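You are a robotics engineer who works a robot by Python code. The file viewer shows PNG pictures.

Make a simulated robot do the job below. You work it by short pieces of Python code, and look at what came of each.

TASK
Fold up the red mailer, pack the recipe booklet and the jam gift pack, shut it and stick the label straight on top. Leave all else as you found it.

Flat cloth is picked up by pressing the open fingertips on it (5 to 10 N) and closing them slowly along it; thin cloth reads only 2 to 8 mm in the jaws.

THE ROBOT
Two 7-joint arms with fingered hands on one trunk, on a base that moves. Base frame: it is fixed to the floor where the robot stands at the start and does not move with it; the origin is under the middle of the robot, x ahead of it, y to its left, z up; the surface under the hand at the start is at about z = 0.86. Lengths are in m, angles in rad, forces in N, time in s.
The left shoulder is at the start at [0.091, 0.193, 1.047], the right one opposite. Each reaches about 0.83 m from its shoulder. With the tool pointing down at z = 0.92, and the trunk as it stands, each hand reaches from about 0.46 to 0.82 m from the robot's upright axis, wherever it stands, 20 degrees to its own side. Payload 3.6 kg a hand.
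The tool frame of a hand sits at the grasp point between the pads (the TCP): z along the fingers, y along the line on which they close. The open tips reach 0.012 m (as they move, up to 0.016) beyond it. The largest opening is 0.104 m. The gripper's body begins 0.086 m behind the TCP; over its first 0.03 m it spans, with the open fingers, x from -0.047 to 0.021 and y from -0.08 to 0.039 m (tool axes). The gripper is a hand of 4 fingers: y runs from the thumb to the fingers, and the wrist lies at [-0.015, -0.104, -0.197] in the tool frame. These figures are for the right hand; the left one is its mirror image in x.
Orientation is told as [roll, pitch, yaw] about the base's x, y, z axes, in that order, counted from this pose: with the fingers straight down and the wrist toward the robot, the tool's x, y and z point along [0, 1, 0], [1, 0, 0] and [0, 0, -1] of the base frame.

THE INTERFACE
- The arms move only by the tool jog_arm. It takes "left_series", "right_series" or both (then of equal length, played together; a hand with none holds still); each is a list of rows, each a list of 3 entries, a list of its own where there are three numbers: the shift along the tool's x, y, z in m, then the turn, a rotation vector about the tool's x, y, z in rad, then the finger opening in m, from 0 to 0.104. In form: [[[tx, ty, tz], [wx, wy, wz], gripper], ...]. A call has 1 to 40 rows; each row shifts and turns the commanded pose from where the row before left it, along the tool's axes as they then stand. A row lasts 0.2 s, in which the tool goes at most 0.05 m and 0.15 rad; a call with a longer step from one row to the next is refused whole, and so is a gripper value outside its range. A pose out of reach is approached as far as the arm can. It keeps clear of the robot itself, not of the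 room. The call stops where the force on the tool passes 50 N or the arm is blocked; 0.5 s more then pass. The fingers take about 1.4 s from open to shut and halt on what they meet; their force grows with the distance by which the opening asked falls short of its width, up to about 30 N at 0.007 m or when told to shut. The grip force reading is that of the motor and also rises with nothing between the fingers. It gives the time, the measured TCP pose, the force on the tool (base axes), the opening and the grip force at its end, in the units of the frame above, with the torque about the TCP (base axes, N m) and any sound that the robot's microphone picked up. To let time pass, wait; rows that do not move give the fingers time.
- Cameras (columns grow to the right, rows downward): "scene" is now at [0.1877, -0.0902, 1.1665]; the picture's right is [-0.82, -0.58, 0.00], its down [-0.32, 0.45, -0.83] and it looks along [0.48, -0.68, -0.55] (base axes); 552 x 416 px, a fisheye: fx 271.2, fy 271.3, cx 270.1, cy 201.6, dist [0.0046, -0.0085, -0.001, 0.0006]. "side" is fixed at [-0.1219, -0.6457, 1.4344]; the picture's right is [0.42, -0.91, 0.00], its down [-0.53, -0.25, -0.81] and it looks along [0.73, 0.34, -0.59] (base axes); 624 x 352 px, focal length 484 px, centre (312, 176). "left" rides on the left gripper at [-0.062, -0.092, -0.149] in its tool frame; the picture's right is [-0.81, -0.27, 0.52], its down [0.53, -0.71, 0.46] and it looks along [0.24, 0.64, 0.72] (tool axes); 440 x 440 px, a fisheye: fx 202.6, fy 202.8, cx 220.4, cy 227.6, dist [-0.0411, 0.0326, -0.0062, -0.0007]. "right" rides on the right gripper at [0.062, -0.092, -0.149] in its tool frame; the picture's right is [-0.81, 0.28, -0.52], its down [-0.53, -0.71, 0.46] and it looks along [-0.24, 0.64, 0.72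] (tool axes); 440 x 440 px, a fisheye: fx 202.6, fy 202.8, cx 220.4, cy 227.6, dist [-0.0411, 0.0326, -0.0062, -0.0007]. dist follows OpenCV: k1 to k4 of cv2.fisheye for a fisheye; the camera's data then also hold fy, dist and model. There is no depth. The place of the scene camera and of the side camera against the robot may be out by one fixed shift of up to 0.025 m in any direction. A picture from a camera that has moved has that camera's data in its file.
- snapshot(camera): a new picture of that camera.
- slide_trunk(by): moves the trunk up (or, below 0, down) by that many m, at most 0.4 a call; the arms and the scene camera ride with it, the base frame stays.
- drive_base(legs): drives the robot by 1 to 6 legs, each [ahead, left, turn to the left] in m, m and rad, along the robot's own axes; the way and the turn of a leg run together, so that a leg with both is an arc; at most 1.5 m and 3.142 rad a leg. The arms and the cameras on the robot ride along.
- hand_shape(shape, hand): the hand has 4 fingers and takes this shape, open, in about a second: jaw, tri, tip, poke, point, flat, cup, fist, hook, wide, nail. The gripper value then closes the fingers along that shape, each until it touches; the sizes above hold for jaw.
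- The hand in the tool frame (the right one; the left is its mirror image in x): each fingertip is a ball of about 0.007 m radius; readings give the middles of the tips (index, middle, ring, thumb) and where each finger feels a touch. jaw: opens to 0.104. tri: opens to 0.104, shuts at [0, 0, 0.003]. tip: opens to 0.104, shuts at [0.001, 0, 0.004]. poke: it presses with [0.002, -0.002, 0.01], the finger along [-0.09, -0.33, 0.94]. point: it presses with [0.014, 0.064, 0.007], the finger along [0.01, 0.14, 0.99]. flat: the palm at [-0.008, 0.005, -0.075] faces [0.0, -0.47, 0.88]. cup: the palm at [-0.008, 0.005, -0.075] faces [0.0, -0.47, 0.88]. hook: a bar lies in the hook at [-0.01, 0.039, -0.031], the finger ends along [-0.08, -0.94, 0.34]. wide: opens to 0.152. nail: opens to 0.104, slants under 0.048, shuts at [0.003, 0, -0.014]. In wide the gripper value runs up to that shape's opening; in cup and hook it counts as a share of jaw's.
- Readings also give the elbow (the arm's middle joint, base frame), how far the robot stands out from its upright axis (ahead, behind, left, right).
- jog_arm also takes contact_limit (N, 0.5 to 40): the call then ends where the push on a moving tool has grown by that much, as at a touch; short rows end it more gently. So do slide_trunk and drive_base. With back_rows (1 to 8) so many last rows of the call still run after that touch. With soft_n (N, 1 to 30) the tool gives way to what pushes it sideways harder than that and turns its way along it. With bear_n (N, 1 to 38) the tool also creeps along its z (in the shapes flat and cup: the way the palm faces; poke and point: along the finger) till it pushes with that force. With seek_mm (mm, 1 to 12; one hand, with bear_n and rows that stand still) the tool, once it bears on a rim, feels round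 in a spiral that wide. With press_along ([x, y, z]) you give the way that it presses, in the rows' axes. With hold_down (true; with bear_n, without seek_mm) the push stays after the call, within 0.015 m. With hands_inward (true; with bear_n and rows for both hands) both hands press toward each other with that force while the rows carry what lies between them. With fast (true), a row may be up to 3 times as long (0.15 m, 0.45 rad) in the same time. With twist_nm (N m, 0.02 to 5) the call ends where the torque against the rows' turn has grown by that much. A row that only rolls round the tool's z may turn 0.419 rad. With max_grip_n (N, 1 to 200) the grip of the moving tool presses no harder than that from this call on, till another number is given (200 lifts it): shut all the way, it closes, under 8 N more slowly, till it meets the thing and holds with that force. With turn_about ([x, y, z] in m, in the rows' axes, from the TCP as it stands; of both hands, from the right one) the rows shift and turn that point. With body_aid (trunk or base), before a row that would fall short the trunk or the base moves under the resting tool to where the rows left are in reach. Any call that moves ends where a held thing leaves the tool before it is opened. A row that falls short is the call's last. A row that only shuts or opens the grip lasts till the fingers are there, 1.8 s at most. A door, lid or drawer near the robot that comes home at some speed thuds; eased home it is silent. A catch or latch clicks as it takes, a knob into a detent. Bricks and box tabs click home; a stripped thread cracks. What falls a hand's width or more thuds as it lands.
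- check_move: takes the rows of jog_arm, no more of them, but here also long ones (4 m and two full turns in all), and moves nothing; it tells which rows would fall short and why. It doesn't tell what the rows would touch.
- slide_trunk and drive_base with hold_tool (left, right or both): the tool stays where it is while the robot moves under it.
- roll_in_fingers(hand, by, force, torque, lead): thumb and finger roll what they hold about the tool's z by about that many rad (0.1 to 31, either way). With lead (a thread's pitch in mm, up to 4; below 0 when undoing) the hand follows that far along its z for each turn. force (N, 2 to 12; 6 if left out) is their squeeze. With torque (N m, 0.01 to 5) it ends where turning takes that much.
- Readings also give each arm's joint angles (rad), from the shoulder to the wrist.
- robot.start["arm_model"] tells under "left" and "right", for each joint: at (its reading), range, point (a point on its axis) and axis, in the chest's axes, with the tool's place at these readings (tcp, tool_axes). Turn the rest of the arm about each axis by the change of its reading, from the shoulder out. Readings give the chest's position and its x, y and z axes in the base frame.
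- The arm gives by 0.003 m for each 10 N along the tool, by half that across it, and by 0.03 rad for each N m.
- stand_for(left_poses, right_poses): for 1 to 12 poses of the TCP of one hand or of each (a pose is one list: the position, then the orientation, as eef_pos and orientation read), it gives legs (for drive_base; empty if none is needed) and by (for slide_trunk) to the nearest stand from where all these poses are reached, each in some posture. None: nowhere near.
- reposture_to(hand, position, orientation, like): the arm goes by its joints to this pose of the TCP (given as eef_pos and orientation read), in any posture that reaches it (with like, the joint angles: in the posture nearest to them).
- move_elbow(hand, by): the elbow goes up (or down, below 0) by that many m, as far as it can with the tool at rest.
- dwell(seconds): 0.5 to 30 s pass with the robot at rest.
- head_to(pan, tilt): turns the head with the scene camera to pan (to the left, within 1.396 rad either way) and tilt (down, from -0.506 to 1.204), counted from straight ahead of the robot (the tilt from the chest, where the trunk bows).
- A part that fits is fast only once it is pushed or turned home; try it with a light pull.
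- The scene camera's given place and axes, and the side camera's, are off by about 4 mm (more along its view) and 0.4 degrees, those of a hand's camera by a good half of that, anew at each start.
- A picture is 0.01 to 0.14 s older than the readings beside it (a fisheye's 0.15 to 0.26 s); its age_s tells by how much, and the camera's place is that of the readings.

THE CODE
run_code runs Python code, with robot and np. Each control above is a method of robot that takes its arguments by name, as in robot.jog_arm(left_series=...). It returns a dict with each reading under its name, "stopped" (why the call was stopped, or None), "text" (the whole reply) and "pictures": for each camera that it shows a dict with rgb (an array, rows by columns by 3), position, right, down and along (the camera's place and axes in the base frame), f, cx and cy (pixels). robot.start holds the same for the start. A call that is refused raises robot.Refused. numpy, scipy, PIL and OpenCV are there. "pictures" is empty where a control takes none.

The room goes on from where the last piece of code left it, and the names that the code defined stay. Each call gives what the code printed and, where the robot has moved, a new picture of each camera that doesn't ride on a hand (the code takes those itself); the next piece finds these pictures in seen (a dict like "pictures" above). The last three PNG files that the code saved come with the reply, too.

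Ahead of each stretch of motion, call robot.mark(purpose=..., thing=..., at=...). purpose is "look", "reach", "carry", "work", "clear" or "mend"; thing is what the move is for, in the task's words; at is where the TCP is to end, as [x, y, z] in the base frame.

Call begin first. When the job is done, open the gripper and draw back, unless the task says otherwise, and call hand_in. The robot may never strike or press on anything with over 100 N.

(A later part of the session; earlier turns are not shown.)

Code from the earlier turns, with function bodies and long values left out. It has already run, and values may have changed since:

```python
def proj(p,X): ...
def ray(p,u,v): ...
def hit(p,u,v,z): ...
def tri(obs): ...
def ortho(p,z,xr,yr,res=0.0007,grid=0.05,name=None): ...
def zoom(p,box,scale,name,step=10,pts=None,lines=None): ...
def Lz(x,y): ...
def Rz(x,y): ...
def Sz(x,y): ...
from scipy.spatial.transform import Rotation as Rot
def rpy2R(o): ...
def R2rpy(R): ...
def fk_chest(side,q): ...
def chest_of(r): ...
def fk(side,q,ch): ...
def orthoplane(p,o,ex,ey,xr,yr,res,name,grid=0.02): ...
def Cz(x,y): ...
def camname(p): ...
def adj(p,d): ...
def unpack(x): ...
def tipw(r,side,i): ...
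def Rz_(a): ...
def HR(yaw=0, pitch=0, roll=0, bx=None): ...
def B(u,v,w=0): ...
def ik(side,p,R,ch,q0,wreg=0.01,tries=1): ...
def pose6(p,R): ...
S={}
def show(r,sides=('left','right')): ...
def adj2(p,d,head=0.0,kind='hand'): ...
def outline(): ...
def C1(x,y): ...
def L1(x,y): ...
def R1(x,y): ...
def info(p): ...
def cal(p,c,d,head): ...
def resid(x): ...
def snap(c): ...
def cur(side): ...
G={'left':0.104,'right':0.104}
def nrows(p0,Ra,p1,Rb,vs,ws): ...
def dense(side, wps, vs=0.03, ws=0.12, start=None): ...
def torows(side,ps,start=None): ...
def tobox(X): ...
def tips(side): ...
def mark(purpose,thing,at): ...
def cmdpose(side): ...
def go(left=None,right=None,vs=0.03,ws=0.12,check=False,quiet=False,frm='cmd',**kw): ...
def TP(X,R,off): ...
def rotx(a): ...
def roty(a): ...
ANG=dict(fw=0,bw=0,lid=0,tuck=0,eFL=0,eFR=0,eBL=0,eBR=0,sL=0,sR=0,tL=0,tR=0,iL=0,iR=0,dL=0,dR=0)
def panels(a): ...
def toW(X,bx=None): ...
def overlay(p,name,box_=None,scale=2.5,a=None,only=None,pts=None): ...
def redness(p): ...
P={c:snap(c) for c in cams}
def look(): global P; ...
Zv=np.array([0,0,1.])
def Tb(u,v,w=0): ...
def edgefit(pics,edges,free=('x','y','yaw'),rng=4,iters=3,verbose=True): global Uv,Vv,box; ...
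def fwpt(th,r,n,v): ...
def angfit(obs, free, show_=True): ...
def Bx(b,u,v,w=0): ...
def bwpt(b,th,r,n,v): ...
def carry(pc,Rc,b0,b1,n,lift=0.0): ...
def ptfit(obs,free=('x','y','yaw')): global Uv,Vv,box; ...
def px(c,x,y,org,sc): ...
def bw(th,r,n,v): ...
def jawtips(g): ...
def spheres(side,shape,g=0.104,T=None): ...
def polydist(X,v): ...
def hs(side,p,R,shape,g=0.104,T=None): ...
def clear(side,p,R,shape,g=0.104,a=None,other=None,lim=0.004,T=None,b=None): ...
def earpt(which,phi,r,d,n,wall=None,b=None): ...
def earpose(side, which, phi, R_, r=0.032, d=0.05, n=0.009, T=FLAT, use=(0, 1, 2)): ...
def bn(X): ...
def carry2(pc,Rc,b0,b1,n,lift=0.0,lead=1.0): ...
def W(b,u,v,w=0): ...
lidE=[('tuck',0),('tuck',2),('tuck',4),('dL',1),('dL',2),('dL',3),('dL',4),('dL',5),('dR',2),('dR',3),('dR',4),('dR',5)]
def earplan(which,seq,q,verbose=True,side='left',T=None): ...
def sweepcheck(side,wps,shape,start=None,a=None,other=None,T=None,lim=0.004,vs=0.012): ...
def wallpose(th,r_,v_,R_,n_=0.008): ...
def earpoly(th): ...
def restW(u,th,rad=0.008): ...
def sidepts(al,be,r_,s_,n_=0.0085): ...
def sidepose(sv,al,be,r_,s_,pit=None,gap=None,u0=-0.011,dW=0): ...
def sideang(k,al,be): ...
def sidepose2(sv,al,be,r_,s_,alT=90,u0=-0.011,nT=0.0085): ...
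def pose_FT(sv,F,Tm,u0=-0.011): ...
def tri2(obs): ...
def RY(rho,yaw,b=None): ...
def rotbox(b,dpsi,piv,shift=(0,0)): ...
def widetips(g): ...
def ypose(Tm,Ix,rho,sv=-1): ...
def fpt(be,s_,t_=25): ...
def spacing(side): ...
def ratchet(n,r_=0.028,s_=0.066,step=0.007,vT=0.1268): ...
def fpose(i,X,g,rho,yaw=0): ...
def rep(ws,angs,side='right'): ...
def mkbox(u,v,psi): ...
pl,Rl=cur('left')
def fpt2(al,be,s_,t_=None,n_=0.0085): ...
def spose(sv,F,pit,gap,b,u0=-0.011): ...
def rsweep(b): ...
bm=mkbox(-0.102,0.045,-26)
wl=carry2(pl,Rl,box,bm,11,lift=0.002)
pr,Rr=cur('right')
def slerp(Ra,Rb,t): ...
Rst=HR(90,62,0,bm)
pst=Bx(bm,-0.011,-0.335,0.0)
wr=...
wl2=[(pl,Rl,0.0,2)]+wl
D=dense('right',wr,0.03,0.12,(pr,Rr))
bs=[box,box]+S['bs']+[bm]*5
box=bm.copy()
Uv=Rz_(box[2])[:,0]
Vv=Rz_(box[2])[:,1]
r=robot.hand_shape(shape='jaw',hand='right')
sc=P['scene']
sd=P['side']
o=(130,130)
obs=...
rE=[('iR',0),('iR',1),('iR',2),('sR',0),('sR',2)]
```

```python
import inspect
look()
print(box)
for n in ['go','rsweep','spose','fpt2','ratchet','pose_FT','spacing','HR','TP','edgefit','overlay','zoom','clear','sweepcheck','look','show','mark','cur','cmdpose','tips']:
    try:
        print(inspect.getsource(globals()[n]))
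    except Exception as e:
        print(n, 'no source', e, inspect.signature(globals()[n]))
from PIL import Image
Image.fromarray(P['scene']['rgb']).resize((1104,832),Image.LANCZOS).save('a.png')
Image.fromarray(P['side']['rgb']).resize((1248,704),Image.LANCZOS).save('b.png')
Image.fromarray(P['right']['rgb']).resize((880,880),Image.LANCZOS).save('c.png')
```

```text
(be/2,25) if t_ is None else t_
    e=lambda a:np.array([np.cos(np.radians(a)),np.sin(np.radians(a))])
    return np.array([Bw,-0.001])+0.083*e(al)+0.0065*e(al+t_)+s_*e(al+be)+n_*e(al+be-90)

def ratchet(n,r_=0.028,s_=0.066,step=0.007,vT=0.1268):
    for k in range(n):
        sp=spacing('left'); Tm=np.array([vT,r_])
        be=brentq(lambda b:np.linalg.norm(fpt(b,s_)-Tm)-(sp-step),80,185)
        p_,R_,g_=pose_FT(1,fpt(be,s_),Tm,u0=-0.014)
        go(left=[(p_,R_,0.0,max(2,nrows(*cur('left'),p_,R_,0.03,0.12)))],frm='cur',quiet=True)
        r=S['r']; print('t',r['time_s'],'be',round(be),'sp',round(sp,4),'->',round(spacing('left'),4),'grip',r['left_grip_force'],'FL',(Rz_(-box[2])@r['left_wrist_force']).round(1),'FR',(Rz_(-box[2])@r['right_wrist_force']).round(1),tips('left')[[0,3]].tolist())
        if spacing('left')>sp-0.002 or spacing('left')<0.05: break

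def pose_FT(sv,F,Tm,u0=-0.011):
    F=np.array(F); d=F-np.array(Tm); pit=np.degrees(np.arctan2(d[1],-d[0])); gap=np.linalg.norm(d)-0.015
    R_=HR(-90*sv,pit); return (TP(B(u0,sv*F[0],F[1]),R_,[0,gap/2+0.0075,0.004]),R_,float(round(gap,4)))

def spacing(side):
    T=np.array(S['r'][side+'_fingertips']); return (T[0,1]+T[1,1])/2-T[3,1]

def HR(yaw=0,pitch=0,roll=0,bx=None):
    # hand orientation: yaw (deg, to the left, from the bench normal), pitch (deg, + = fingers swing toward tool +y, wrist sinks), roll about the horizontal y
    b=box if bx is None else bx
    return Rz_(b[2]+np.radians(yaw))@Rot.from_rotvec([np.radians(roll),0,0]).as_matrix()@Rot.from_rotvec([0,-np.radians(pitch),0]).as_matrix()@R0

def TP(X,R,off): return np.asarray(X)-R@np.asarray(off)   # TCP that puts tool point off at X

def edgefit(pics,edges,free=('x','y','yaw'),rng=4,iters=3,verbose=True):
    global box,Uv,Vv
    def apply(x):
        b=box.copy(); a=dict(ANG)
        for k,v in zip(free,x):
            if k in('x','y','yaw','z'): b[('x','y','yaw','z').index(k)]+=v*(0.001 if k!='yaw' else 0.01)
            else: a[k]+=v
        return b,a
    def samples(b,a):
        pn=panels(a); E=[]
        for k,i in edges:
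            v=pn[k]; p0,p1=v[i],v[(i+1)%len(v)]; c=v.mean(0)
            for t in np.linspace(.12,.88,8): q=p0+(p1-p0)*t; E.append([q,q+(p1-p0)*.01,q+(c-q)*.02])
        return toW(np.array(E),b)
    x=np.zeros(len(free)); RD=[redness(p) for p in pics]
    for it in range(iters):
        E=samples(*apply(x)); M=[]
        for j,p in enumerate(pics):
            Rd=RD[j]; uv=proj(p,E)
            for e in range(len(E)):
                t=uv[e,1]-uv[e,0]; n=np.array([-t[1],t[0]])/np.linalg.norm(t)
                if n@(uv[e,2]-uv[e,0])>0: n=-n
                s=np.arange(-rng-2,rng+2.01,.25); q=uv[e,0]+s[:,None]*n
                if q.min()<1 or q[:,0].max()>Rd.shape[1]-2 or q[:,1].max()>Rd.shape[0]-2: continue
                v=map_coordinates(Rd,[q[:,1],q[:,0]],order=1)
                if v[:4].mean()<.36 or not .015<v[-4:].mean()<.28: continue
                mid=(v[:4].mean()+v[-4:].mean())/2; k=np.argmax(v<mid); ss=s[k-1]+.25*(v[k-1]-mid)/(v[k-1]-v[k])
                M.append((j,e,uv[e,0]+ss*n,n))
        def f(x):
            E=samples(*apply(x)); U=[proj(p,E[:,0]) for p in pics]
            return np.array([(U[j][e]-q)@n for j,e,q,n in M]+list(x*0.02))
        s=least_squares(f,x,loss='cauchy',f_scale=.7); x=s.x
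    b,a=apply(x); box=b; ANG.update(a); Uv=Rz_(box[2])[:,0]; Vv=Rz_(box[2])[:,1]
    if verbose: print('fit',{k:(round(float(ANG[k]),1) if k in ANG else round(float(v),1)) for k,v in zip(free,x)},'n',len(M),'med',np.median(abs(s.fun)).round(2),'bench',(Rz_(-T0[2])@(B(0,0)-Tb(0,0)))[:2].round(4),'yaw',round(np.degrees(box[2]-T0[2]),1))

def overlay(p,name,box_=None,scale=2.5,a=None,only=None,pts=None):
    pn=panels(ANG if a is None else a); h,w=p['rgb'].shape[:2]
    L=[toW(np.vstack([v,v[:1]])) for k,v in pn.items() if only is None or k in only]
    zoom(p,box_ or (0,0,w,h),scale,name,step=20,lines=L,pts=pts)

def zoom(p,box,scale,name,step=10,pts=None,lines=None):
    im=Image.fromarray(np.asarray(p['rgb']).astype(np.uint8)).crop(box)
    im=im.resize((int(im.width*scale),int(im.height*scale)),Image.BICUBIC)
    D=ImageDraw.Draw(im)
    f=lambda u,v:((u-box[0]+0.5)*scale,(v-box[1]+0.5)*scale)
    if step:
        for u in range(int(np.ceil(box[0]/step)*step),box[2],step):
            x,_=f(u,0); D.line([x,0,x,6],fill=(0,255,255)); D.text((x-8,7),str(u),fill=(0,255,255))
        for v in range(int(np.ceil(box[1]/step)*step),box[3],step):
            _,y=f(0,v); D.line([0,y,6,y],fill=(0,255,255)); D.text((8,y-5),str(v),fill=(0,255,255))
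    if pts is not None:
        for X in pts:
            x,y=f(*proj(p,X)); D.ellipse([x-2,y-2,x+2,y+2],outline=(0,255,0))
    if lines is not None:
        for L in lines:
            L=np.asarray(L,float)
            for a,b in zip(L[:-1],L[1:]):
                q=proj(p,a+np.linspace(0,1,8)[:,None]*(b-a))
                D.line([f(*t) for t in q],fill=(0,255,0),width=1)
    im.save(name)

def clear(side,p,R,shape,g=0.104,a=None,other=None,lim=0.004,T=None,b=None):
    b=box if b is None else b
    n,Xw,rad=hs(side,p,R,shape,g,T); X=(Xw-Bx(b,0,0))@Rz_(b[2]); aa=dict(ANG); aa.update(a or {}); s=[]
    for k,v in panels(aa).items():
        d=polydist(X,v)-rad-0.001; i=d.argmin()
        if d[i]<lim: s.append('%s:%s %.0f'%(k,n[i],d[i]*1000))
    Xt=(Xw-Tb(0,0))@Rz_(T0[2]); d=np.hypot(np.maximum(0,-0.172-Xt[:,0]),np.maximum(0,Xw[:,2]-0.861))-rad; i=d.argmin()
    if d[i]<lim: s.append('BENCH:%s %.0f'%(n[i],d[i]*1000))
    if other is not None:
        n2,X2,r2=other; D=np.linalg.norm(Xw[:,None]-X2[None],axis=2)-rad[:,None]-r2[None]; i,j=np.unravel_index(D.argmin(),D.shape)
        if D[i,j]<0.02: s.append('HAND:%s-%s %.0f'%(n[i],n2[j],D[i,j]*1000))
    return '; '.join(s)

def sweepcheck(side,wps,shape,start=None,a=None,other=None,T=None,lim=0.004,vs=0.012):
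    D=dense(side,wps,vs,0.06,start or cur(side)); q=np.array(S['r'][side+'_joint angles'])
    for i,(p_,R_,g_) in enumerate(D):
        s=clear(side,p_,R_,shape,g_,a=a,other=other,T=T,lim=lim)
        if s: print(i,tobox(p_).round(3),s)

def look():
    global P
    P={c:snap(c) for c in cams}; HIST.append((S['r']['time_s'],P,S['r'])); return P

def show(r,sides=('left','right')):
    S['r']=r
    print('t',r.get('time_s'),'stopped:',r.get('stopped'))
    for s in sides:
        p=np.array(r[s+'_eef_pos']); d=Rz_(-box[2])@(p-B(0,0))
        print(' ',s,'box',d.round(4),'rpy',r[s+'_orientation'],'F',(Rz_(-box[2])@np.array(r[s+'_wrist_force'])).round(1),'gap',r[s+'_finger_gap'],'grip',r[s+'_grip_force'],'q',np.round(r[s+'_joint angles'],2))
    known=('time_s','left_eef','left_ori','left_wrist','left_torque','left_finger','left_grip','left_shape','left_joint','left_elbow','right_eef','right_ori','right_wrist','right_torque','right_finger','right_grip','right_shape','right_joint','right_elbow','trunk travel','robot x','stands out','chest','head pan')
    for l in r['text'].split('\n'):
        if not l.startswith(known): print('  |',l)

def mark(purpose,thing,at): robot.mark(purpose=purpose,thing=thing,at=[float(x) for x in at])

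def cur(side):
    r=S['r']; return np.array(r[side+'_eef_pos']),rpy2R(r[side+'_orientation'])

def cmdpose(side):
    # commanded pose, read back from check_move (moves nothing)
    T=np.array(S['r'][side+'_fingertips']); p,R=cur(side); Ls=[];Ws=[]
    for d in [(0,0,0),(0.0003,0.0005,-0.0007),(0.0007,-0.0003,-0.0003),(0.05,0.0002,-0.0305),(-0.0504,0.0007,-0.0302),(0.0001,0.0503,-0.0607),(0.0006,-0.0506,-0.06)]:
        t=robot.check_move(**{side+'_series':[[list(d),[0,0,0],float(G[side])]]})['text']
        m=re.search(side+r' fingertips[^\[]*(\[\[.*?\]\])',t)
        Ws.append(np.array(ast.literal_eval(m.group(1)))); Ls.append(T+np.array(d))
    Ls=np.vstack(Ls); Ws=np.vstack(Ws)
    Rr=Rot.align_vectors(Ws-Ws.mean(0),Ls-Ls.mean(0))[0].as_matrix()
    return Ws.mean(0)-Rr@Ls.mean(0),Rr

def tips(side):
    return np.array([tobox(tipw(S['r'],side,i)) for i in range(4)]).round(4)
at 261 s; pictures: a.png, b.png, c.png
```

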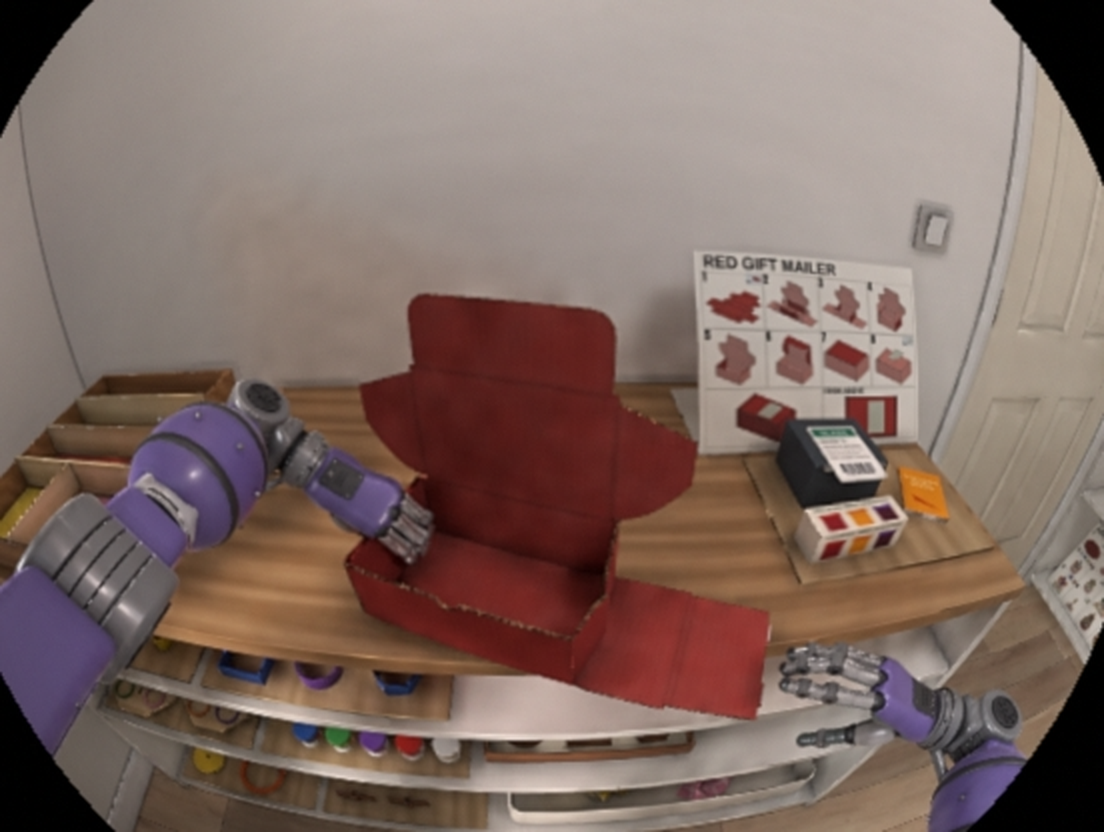

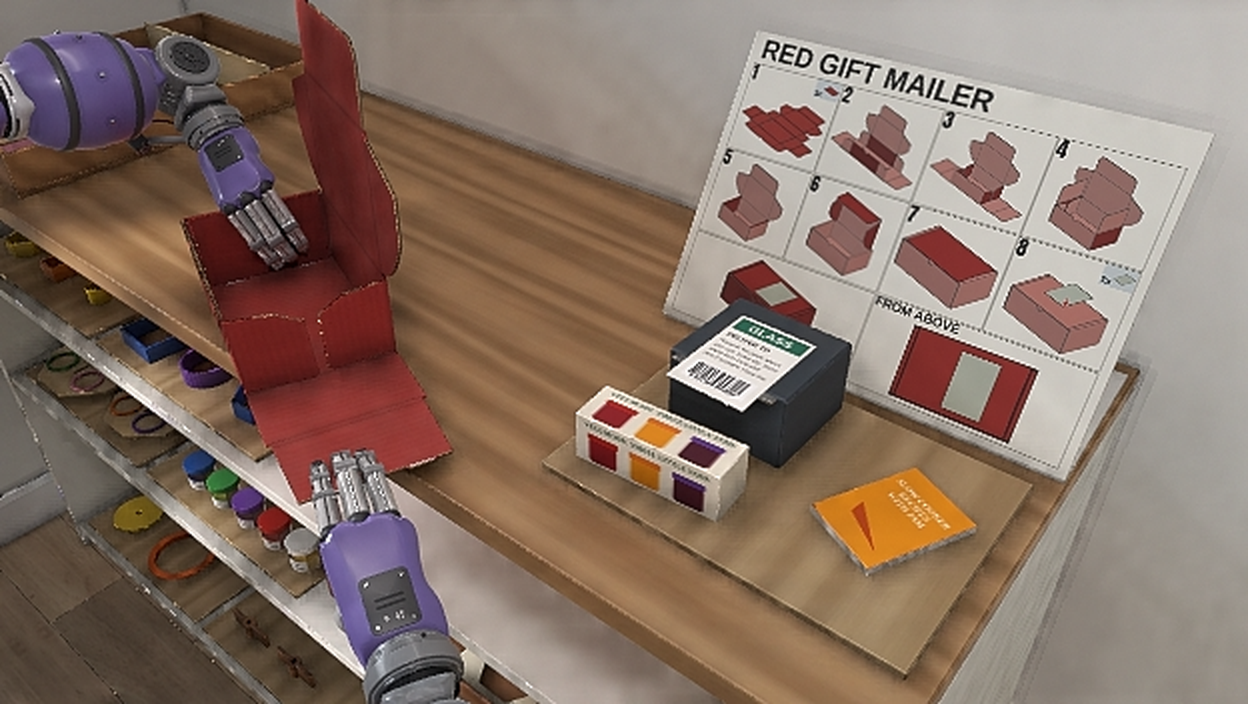

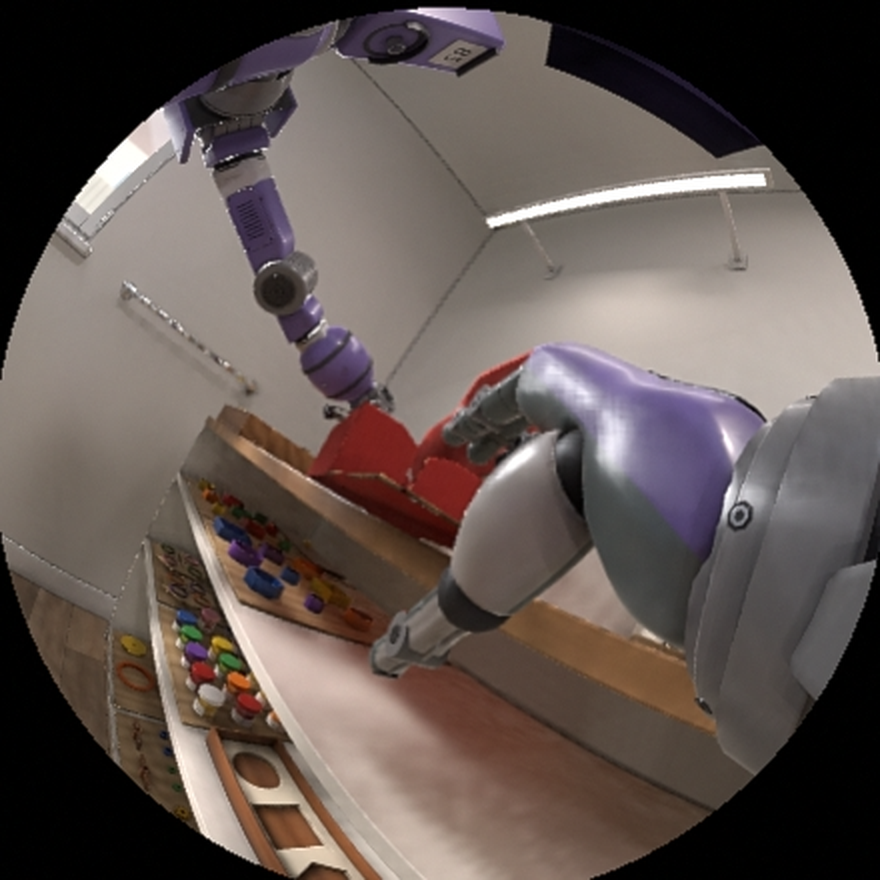

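```python
print(ANG, G)
show(S['r'])
```

```text
{'fw': 89, 'bw': np.float64(89.34202664520313), 'lid': 0, 'tuck': 0, 'eFL': 90, 'eFR': 80, 'eBL': 90, 'eBR': 80, 'sL': 90, 'sR': 0, 'tL': 90, 'tR': 0, 'iL': 90, 'iR': 0, 'dL': 0, 'dR': 0} {'left': 0.0, 'right': 0.104}
t 258.5 stopped: None
  left box [0.0092 0.1121 0.0148] rpy [0.357, -0.175, -2.306] F [-0.6 -0.5  2.4] gap 0.0081 grip 19.5 q [ 1.55  0.32 -0.79  0.44  1.72 -1.57 -2.21]
  right box [-0.0501 -0.3385  0.0006] rpy [0.003, -1.085, 0.864] F [0.1 0.3 0.1] gap 0.0981 grip 0.0 q [ 0.36  0.34  0.48  1.34  2.05 -1.66 -1.67]
  | left_touch: [[-0.0059, 0.0064, 0.0026], [0.0106, 0.0055, 0.0019], [0.0271, 0.006, -0.002], [-0.0046, -0.0025, 0.0029]]
at 261 s; pictures: none, as the robot has not moved
```

```python
print(tips('right'),tips('left'))
R_=HR(-85,-3,10); p_=TP(B(0.01,0.05,0.007),R_,[-0.006,0.059,0.004])
print(tobox(p_), clear('left',p_,R_,'jaw',0.104))
pc,Rc=cur('left')
for pit,roll,vv in [(-3,10,0.05),(-5,10,0.045),(-8,10,0.04),(-8,5,0.04),(-3,5,0.05)]:
    R_=HR(-85,pit,roll); p_=TP(B(0.01,vv,0.007),R_,[-0.006,0.059,0.004])
    JT=np.array([[-0.006,0.059,0.003],[0.011,0.059,0.004],[0.028,0.06,0],[0,-0.06,0.002]])
    print(pit,roll,tobox(p_).round(3),[tobox(p_+R_@t).round(3).tolist() for t in JT],clear('left',p_,R_,'jaw',0.104))
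    go(left=[(p_,R_,0.104)],check=True,frm='cur')
```

```text
[[-0.0536 -0.3084  0.0511]
 [-0.0356 -0.309   0.0508]
 [-0.0198 -0.3129  0.0526]
 [-0.0518 -0.3648 -0.0525]] [[0.0033 0.1016 0.0116]
 [0.0196 0.0999 0.0178]
 [0.0325 0.1006 0.0273]
 [0.0076 0.12   0.0101]]
[0.00954431 0.10889419 0.01501663] base:index -2; BENCH:index 1
-3 10 [0.01  0.109 0.015] [[0.01, 0.05, 0.008], [0.027, 0.051, 0.01], [0.043, 0.052, 0.017], [0.004, 0.169, 0.016]] base:index -2; BENCH:index 1
3 rows: every row is in reach
left 
-5 10 [0.009 0.104 0.017] [[0.01, 0.045, 0.008], [0.027, 0.046, 0.01], [0.043, 0.047, 0.017], [0.003, 0.163, 0.02]] base:index -2; sL:thumbB -1; tL:thumbB -1; BENCH:index 1
4 rows: every row is in reach
left 
-8 10 [0.009 0.098 0.02 ] [[0.01, 0.04, 0.008], [0.027, 0.041, 0.01], [0.043, 0.041, 0.017], [0.002, 0.157, 0.026]] base:index -2; sL:thumbB -3; tL:thumbB -3; iL:thumbB -0; BENCH:index 1
4 rows: every row is in reach
left 
-8 5 [0.01  0.098 0.02 ] [[0.01, 0.04, 0.008], [0.027, 0.041, 0.008], [0.044, 0.041, 0.014], [0.004, 0.157, 0.026]] base:index -2; sL:thumbB -2; tL:thumbB -2; iL:thumbB 1; BENCH:index 1
4 rows: every row is in reach
left 
-3 5 [0.01  0.109 0.015] [[0.01, 0.05, 0.008], [0.027, 0.051, 0.008], [0.044, 0.052, 0.014], [0.005, 0.169, 0.016]] base:index -2; BENCH:index 1
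4 rows: every row is in reach
left
at 264 s; pictures: scene, side
```

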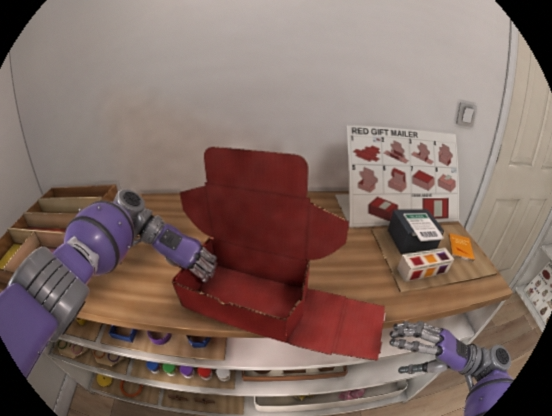

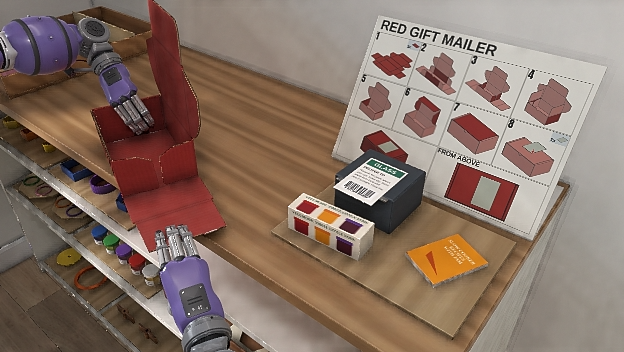

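```python
R_=HR(-85,-3,8); p_=TP(B(0.008,0.05,0.008),R_,[-0.006,0.059,0.004])
mark('work','red mailer: hold its floor down',p_)
pc,Rc=cur('left')
go(left=[(pc+Zv*0.003,Rc,0.104,2),(p_+Zv*0.007,R_,0.104,4),(p_+Zv*0.001,R_,0.104,2)],frm='cur',quiet=True)
print(tips('left'),S['r']['left_wrist_force'])
go(left=[(p_,R_,0.104,2),(p_,R_,0.104,3)],bear_n=18,press_along=list(R_.T@-Zv),hold_down=True)
print(tips('left'))
look()
edgefit([P['scene'],P['side']],rE+lidE,('x','y','yaw','bw'),rng=6)
edgefit([P['scene'],P['side']],rE+lidE,('x','y','yaw','bw'),rng=3)
overlay(P['scene'],'a.png',(140,130,450,400),3.2); overlay(P['side'],'b.png',(60,0,320,300),3.2)
Image.fromarray(P['right']['rgb']).resize((880,880),Image.LANCZOS).save('c.png')
```

```text
err left [ 0.0019  0.0005 -0.0002] 0.011
[[0.0101 0.0508 0.0096]
 [0.0259 0.0524 0.0115]
 [0.043  0.0514 0.0183]
 [0.0044 0.1681 0.0173]] [0.5, 0.0, -0.6]
t 268.0 stopped: None
  left box [0.0086 0.1076 0.0104] rpy [0.156, 0.015, -2.104] F [-2.9  4.4 18. ] gap 0.0949 grip 0.0 q [ 1.52  0.36 -0.88  0.72  1.56 -1.47 -1.73]
  right box [-0.0526 -0.339   0.0028] rpy [0.002, -1.083, 0.867] F [ 0.1 -0.5  0.5] gap 0.098 grip 0.0 q [ 0.36  0.34  0.48  1.33  2.05 -1.66 -1.67]
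  | left_mean force: [0.71, 3.65, 16.11]
  | left_still pressing with: 18
  | left_touch: [[-0.0065, 0.0592, 0.0094], [0.0064, 0.0599, 0.011], -, -]
  | right_mean force: [0.06, 0.02, 0.0]
  | left joints allow a turn about the tool's z of: [0.175, -4.014]
   err left [ 0.0008 -0.0013 -0.0054] 0.041
[[0.0088 0.049  0.0054]
 [0.0249 0.0512 0.0083]
 [0.0415 0.0495 0.0142]
 [0.0032 0.1678 0.0104]]
fit {'x': -5.9, 'y': -1.7, 'yaw': -2.0, 'bw': 88.7} n 262 med 0.38 bench [-0.0959  0.0418] yaw -22.6
fit {'x': 0.0, 'y': 0.0, 'yaw': -0.0, 'bw': 88.6} n 262 med 0.38 bench [-0.0959  0.0418] yaw -22.6
at 268 s; pictures: scene, side, a.png, b.png, c.png
```

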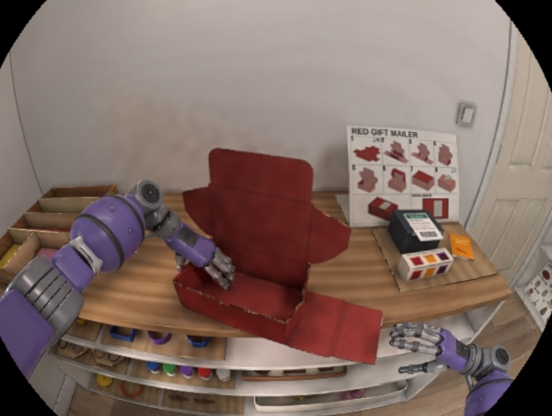

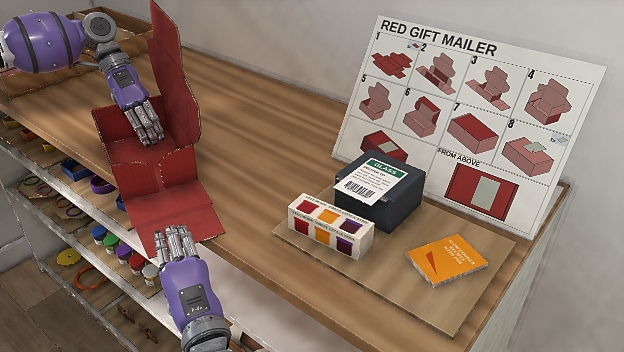

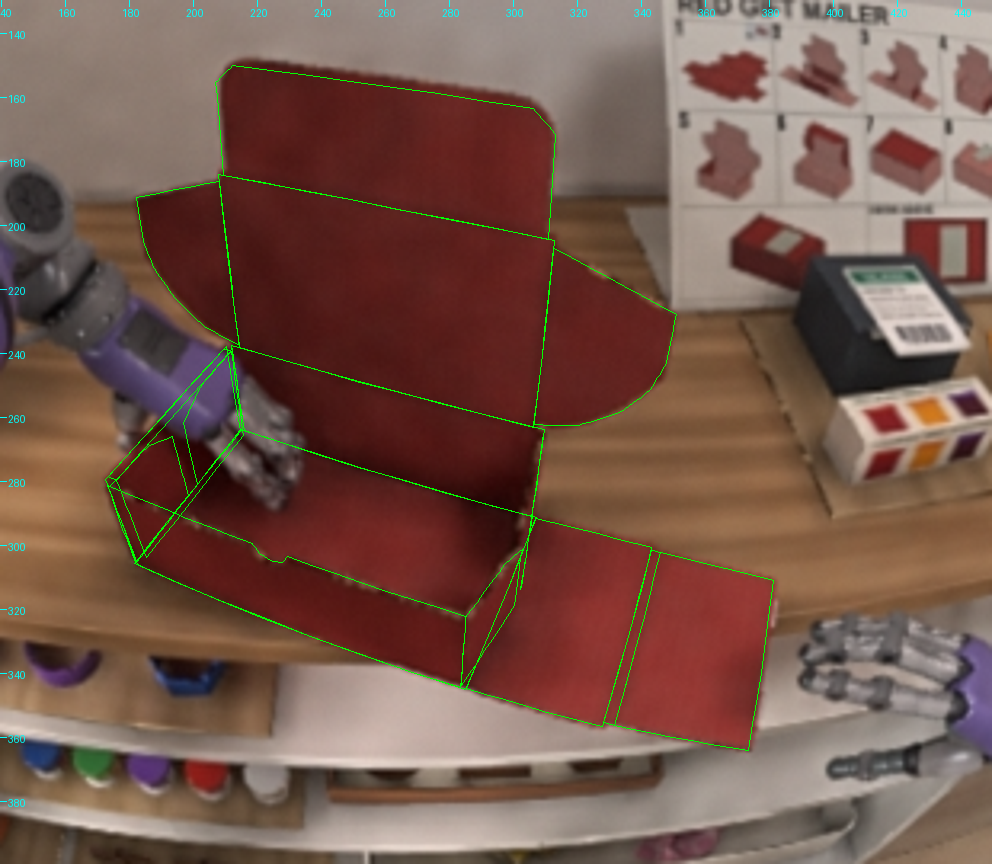

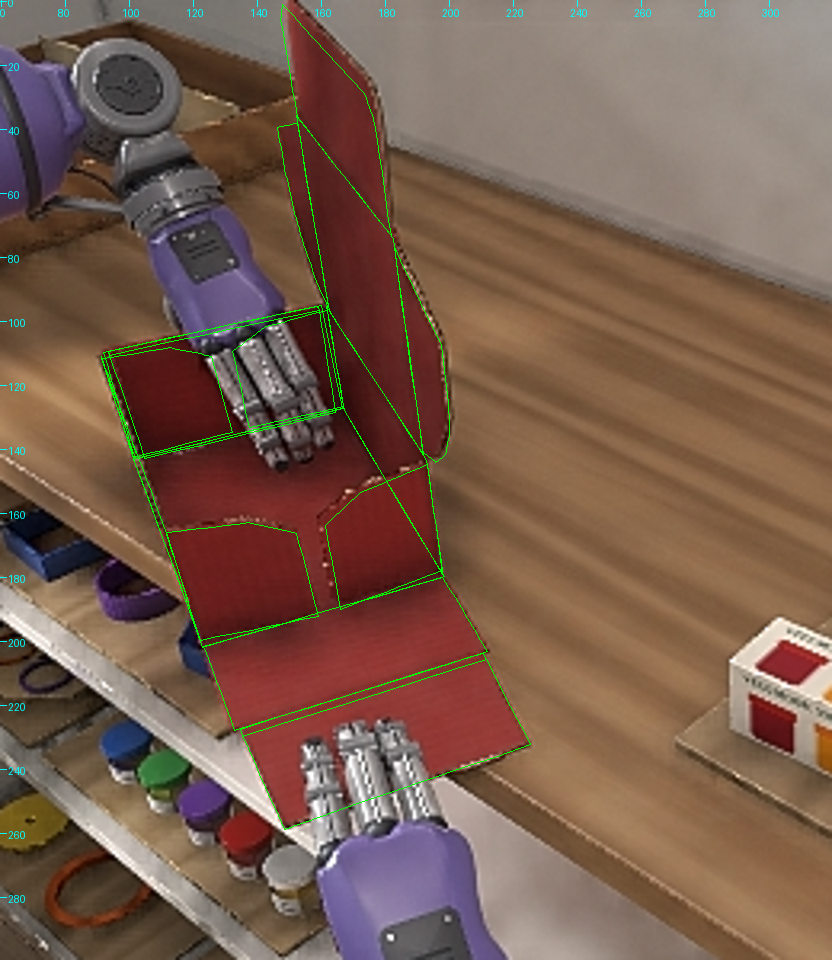

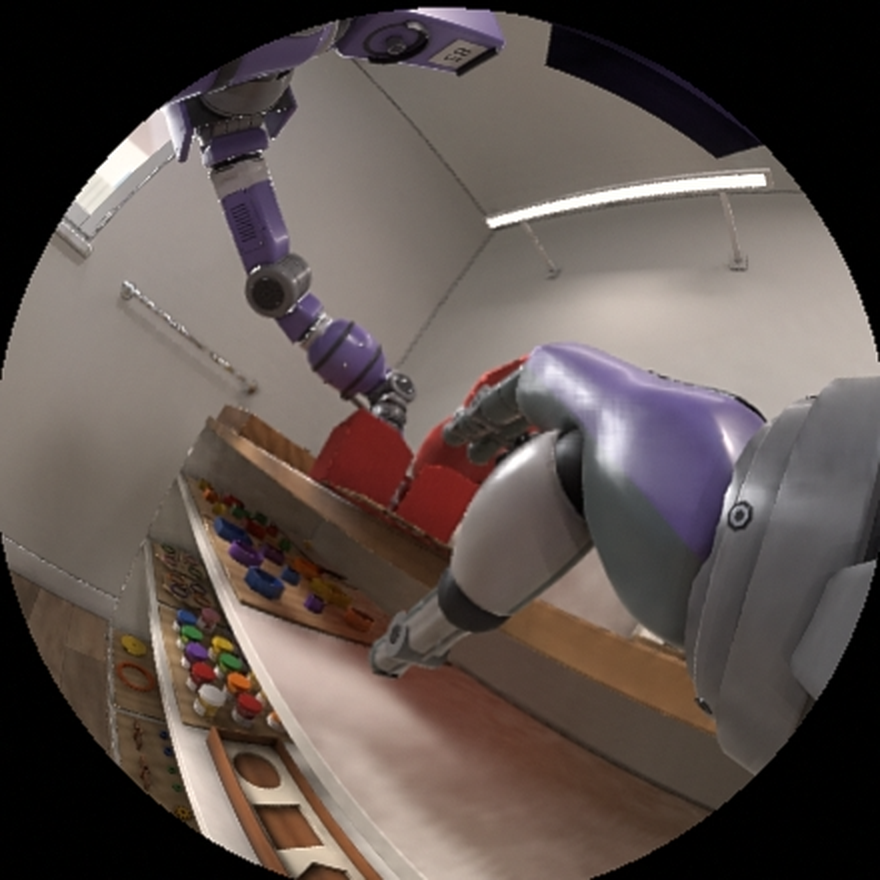

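```python
def rsweep2(b):
    out=[];angs=[]
    for al,be,s_,pit,dW,u0 in [(0,0,0.052,70,-0.022,-0.034),(8,3,0.054,72,-0.008,-0.032),(22,7,0.057,72,0,-0.026),(40,13,0.060,73,0,-0.018),(58,19,0.064,73,0,-0.013),(74,24,0.067,70,0,-0.011),(88,29,0.069,62,0,-0.011)]:
        out.append(spose(-1,fpt2(al,be,s_)+[0,dW],pit,0.085,b,u0)); angs.append((al,be))
    for be,s_,r_,off in [(45,0.070,0.068,0.014),(62,0.068,0.062,0.011),(80,0.063,0.058,0.009),(98,0.057,0.054,0.008),(114,0.052,0.05,0.008),(130,0.052,0.045,0.008),(146,0.054,0.038,0.007)]:
        F=fpt2(90,be,s_); d=F-np.array([0.127+off,r_]); out.append(spose(-1,F,np.degrees(np.arctan2(d[1],-d[0])),float(round(np.linalg.norm(d)-0.015,4)),b)); angs.append((90,be))
    return out,angs
RS,RA=rsweep2(box)
oth=hs('left',*cur('left'),'jaw',0.104)
for (p_,R_,g_),(al,be) in zip(RS,RA):
    t_=min(be/2,25)
    print(al,be,tobox(p_).round(3),g_,'|',clear('right',p_,R_,'jaw',g_,a={'sR':al,'tR':t_,'iR':be-t_,'eFR':90 if al>40 else 80,'eBR':90 if al>40 else 80},other=oth))
pre=spose(-1,np.array([0.312,-0.022]),66,0.085,box,-0.04)
print(tips('right'))
sweepcheck('right',[pre,RS[0]],'jaw')
go(right=[pre]+RS[:7],check=True)
```

```text
0 0 [-0.034 -0.28  -0.077] 0.085 | iR:ring 3
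8 3 [-0.032 -0.28  -0.041] 0.085 | iR:ring -3
22 7 [-0.026 -0.274  0.007] 0.085 | iR:ring -0
40 13 [-0.018 -0.247  0.053] 0.085 | iR:index 0
58 19 [-0.013 -0.205  0.089] 0.085 | iR:index -0
74 24 [-0.011 -0.161  0.107] 0.085 | iR:index -0
88 29 [-0.011 -0.122  0.111] 0.085 | iR:index -1
90 45 [-0.011 -0.109  0.108] 0.0876 | iR:index -1
90 62 [-0.011 -0.101  0.098] 0.0877 | iR:middle -1
90 80 [-0.011 -0.097  0.086] 0.0805 | iR:index -1
90 98 [-0.011 -0.098  0.075] 0.0701 | iR:middle -1
90 114 [-0.011 -0.101  0.066] 0.0603 | iR:index -1
90 130 [-0.011 -0.103  0.057] 0.0525 | iR:index -1
90 146 [-0.011 -0.106  0.047] 0.0423 | iR:middle -1
[[-0.0461 -0.305   0.0532]
 [-0.0281 -0.3052  0.053 ]
 [-0.0123 -0.3088  0.0547]
 [-0.043  -0.3616 -0.0503]]
10 [-0.034 -0.28  -0.077] iR:ring 3
17 rows: every row is in reach
right
at 271 s; pictures: scene, side
```

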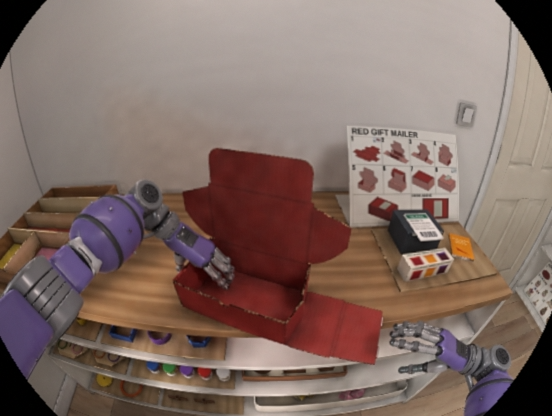

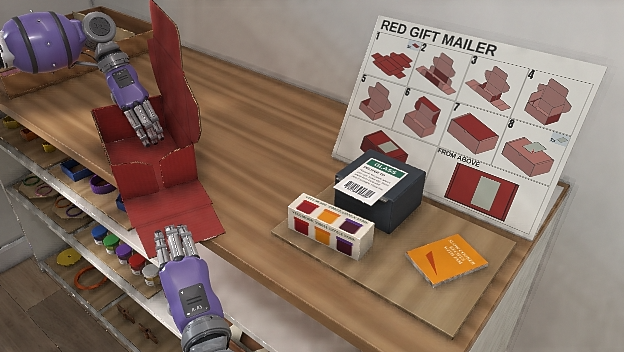

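```python
mark('reach','red mailer: right side panel',RS[0][0])
go(right=[pre,RS[0]],quiet=True)
mark('work','red mailer: raise right side wall',RS[4][0])
go(right=RS[1:5],vs=0.022)
look()
al,be=RA[4]; a=dict(ANG); a.update({'sR':al,'tR':be/2,'iR':be/2})
overlay(P['scene'],'a.png',(200,180,420,400),4,a=a,only=['sR','tR','iR','base']); overlay(P['side'],'b.png',(60,60,280,280),4,a=a,only=['sR','tR','iR','base'])
Image.fromarray(P['left']['rgb']).resize((880,880),Image.LANCZOS).save('c.png')
```

```text
err right [ 0.0008  0.0014 -0.001 ] 0.006
t 276.8 stopped: None
  left box [0.0101 0.1143 0.0107] rpy [0.156, 0.012, -2.1] F [-2.3  6.  16.8] gap 0.0982 grip 0.1 q [ 1.52  0.36 -0.88  0.72  1.56 -1.46 -1.74]
  right box [-0.0124 -0.2048  0.0903] rpy [-0.003, -1.274, 0.937] F [-0.1 -1.6 -0.5] gap 0.0837 grip 0.1 q [ 0.53  0.22  0.26  1.47  2.1  -1.44 -1.54]
  | left_still pressing with: 18
  | left_touch: [-, [0.0072, 0.062, 0.0112], -, -]
  | right_touch: [[0.0095, 0.0541, 0.0116], -, -, -]
  | right joints allow a turn about the tool's z of: [1.222, -1.92]
   err right [0.0006 0.0003 0.0011] 0.004
at 277 s; pictures: scene, side, a.png, b.png, c.png
```

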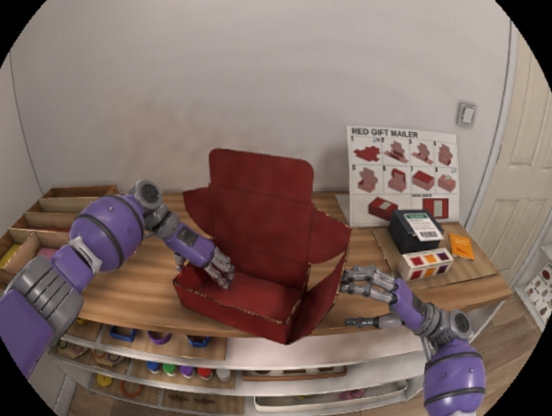

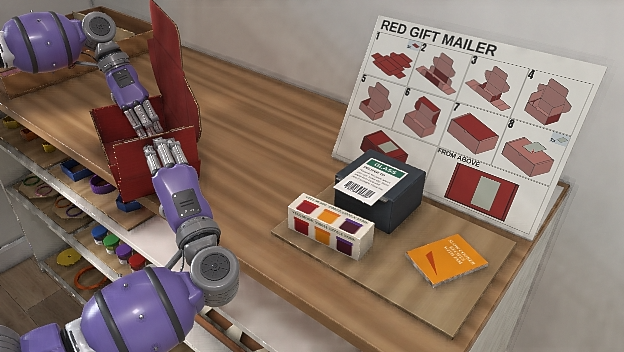

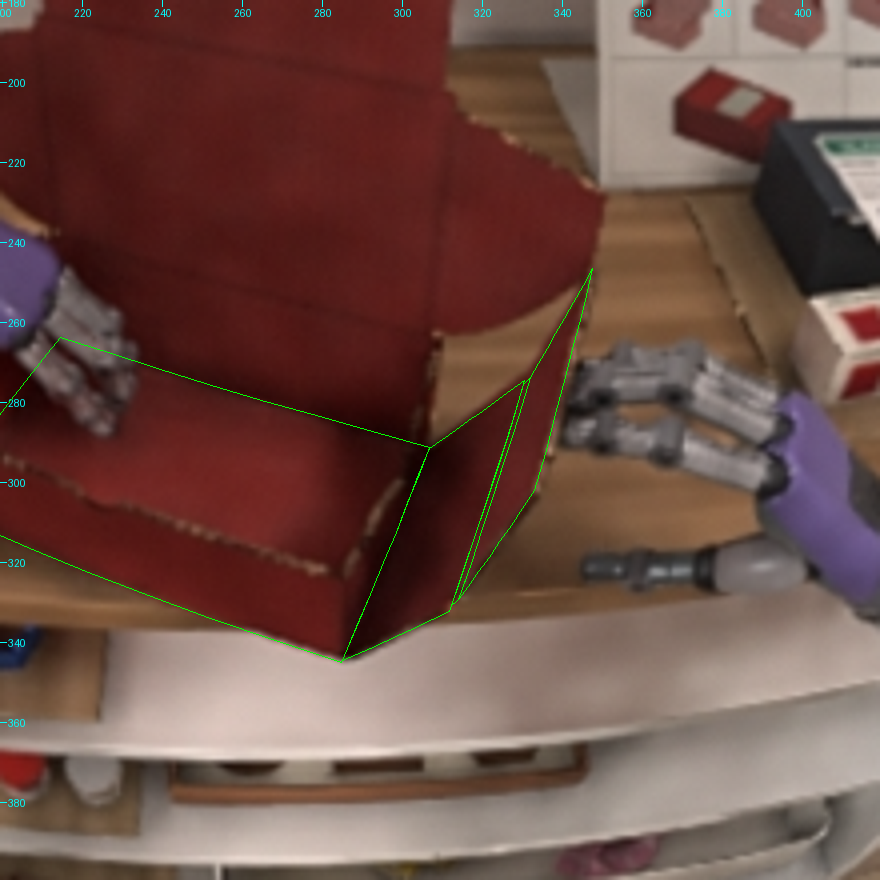

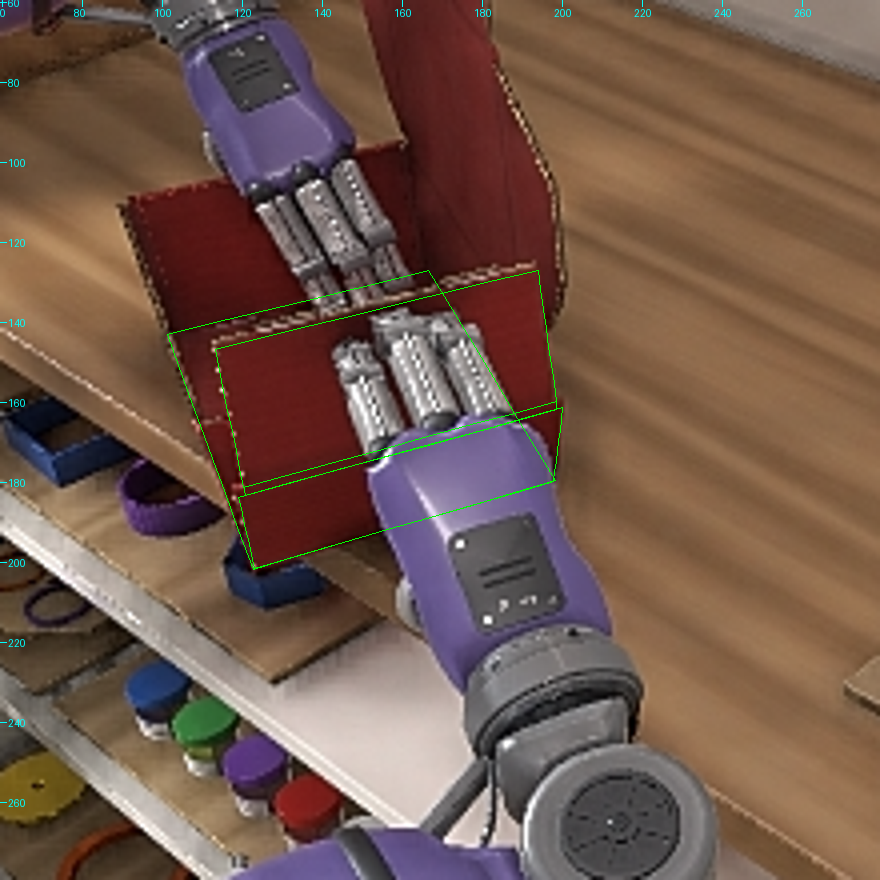

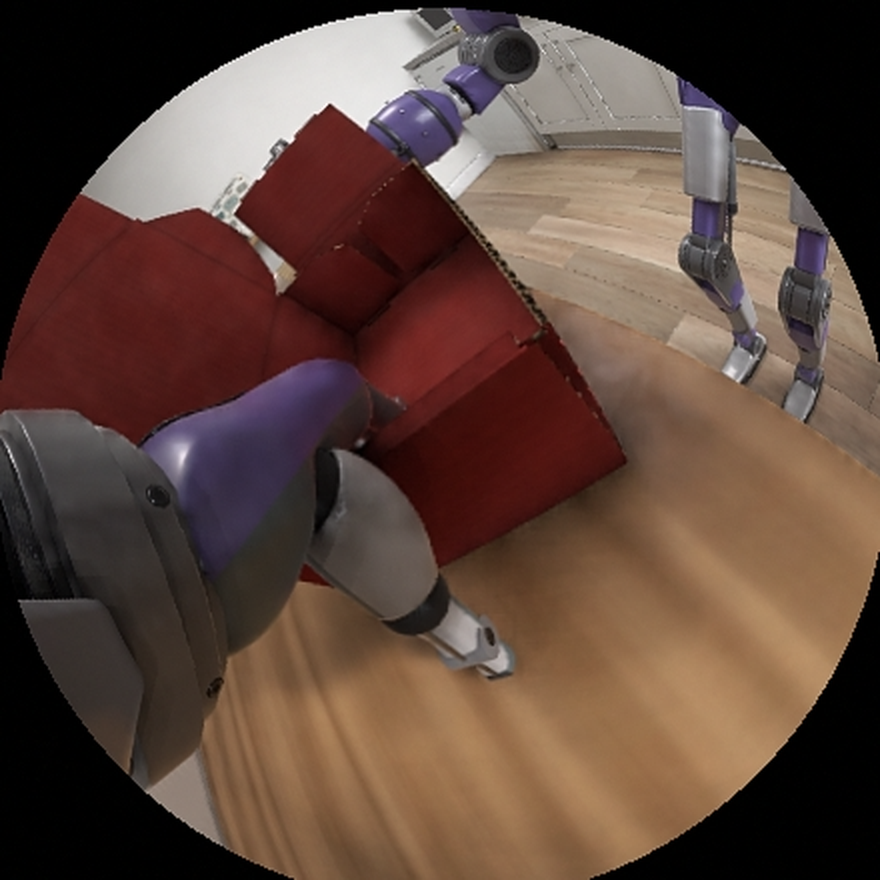

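```python
mark('work','red mailer: roll right inner wall over the ears',RS[9][0])
go(right=RS[5:10],vs=0.02)
print(tips('right'))
look()
def ovr(al,be,t_=None):
    t_=min(be/2,25) if t_ is None else t_
    a=dict(ANG); a.update({'sR':al,'tR':t_,'iR':be-t_})
    overlay(P['scene'],'a.png',(200,200,380,380),5,a=a,only=['sR','tR','iR','base']); overlay(P['side'],'b.png',(70,70,230,230),5.5,a=a,only=['sR','tR','iR','base'])
    Image.fromarray(P['left']['rgb']).crop((90,40,330,280)).resize((960,960),Image.LANCZOS).save('c.png')
ovr(*RA[9])
```

```text
t 279.6 stopped: None
  left box [0.0099 0.1143 0.0106] rpy [0.156, 0.012, -2.1] F [-1.6  6.5 16.8] gap 0.0957 grip 0.1 q [ 1.52  0.36 -0.88  0.72  1.56 -1.46 -1.74]
  right box [-0.0121 -0.0978  0.0861] rpy [-0.004, -0.543, 0.934] F [-0.7  0.5  2. ] gap 0.0798 grip 0.1 q [ 0.79  0.39 -0.24  1.79  1.35 -1.18 -0.8 ]
  | left_still pressing with: 18
  | left_touch: [-, [0.007, 0.0612, 0.0113], -, -]
  | right_touch: [-, [-0.0088, 0.0498, 0.0121], -, -]
  | right joints allow a turn about the tool's z of: [2.269, -2.793]
   err right [-0.0011 -0.0006  0.0001] 0.004
[[-0.0184 -0.0549  0.1073]
 [-0.0008 -0.0534  0.1079]
 [ 0.0137 -0.0568  0.1111]
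 [-0.0122 -0.138   0.059 ]]
at 280 s; pictures: scene, side, a.png, b.png, c.png
```

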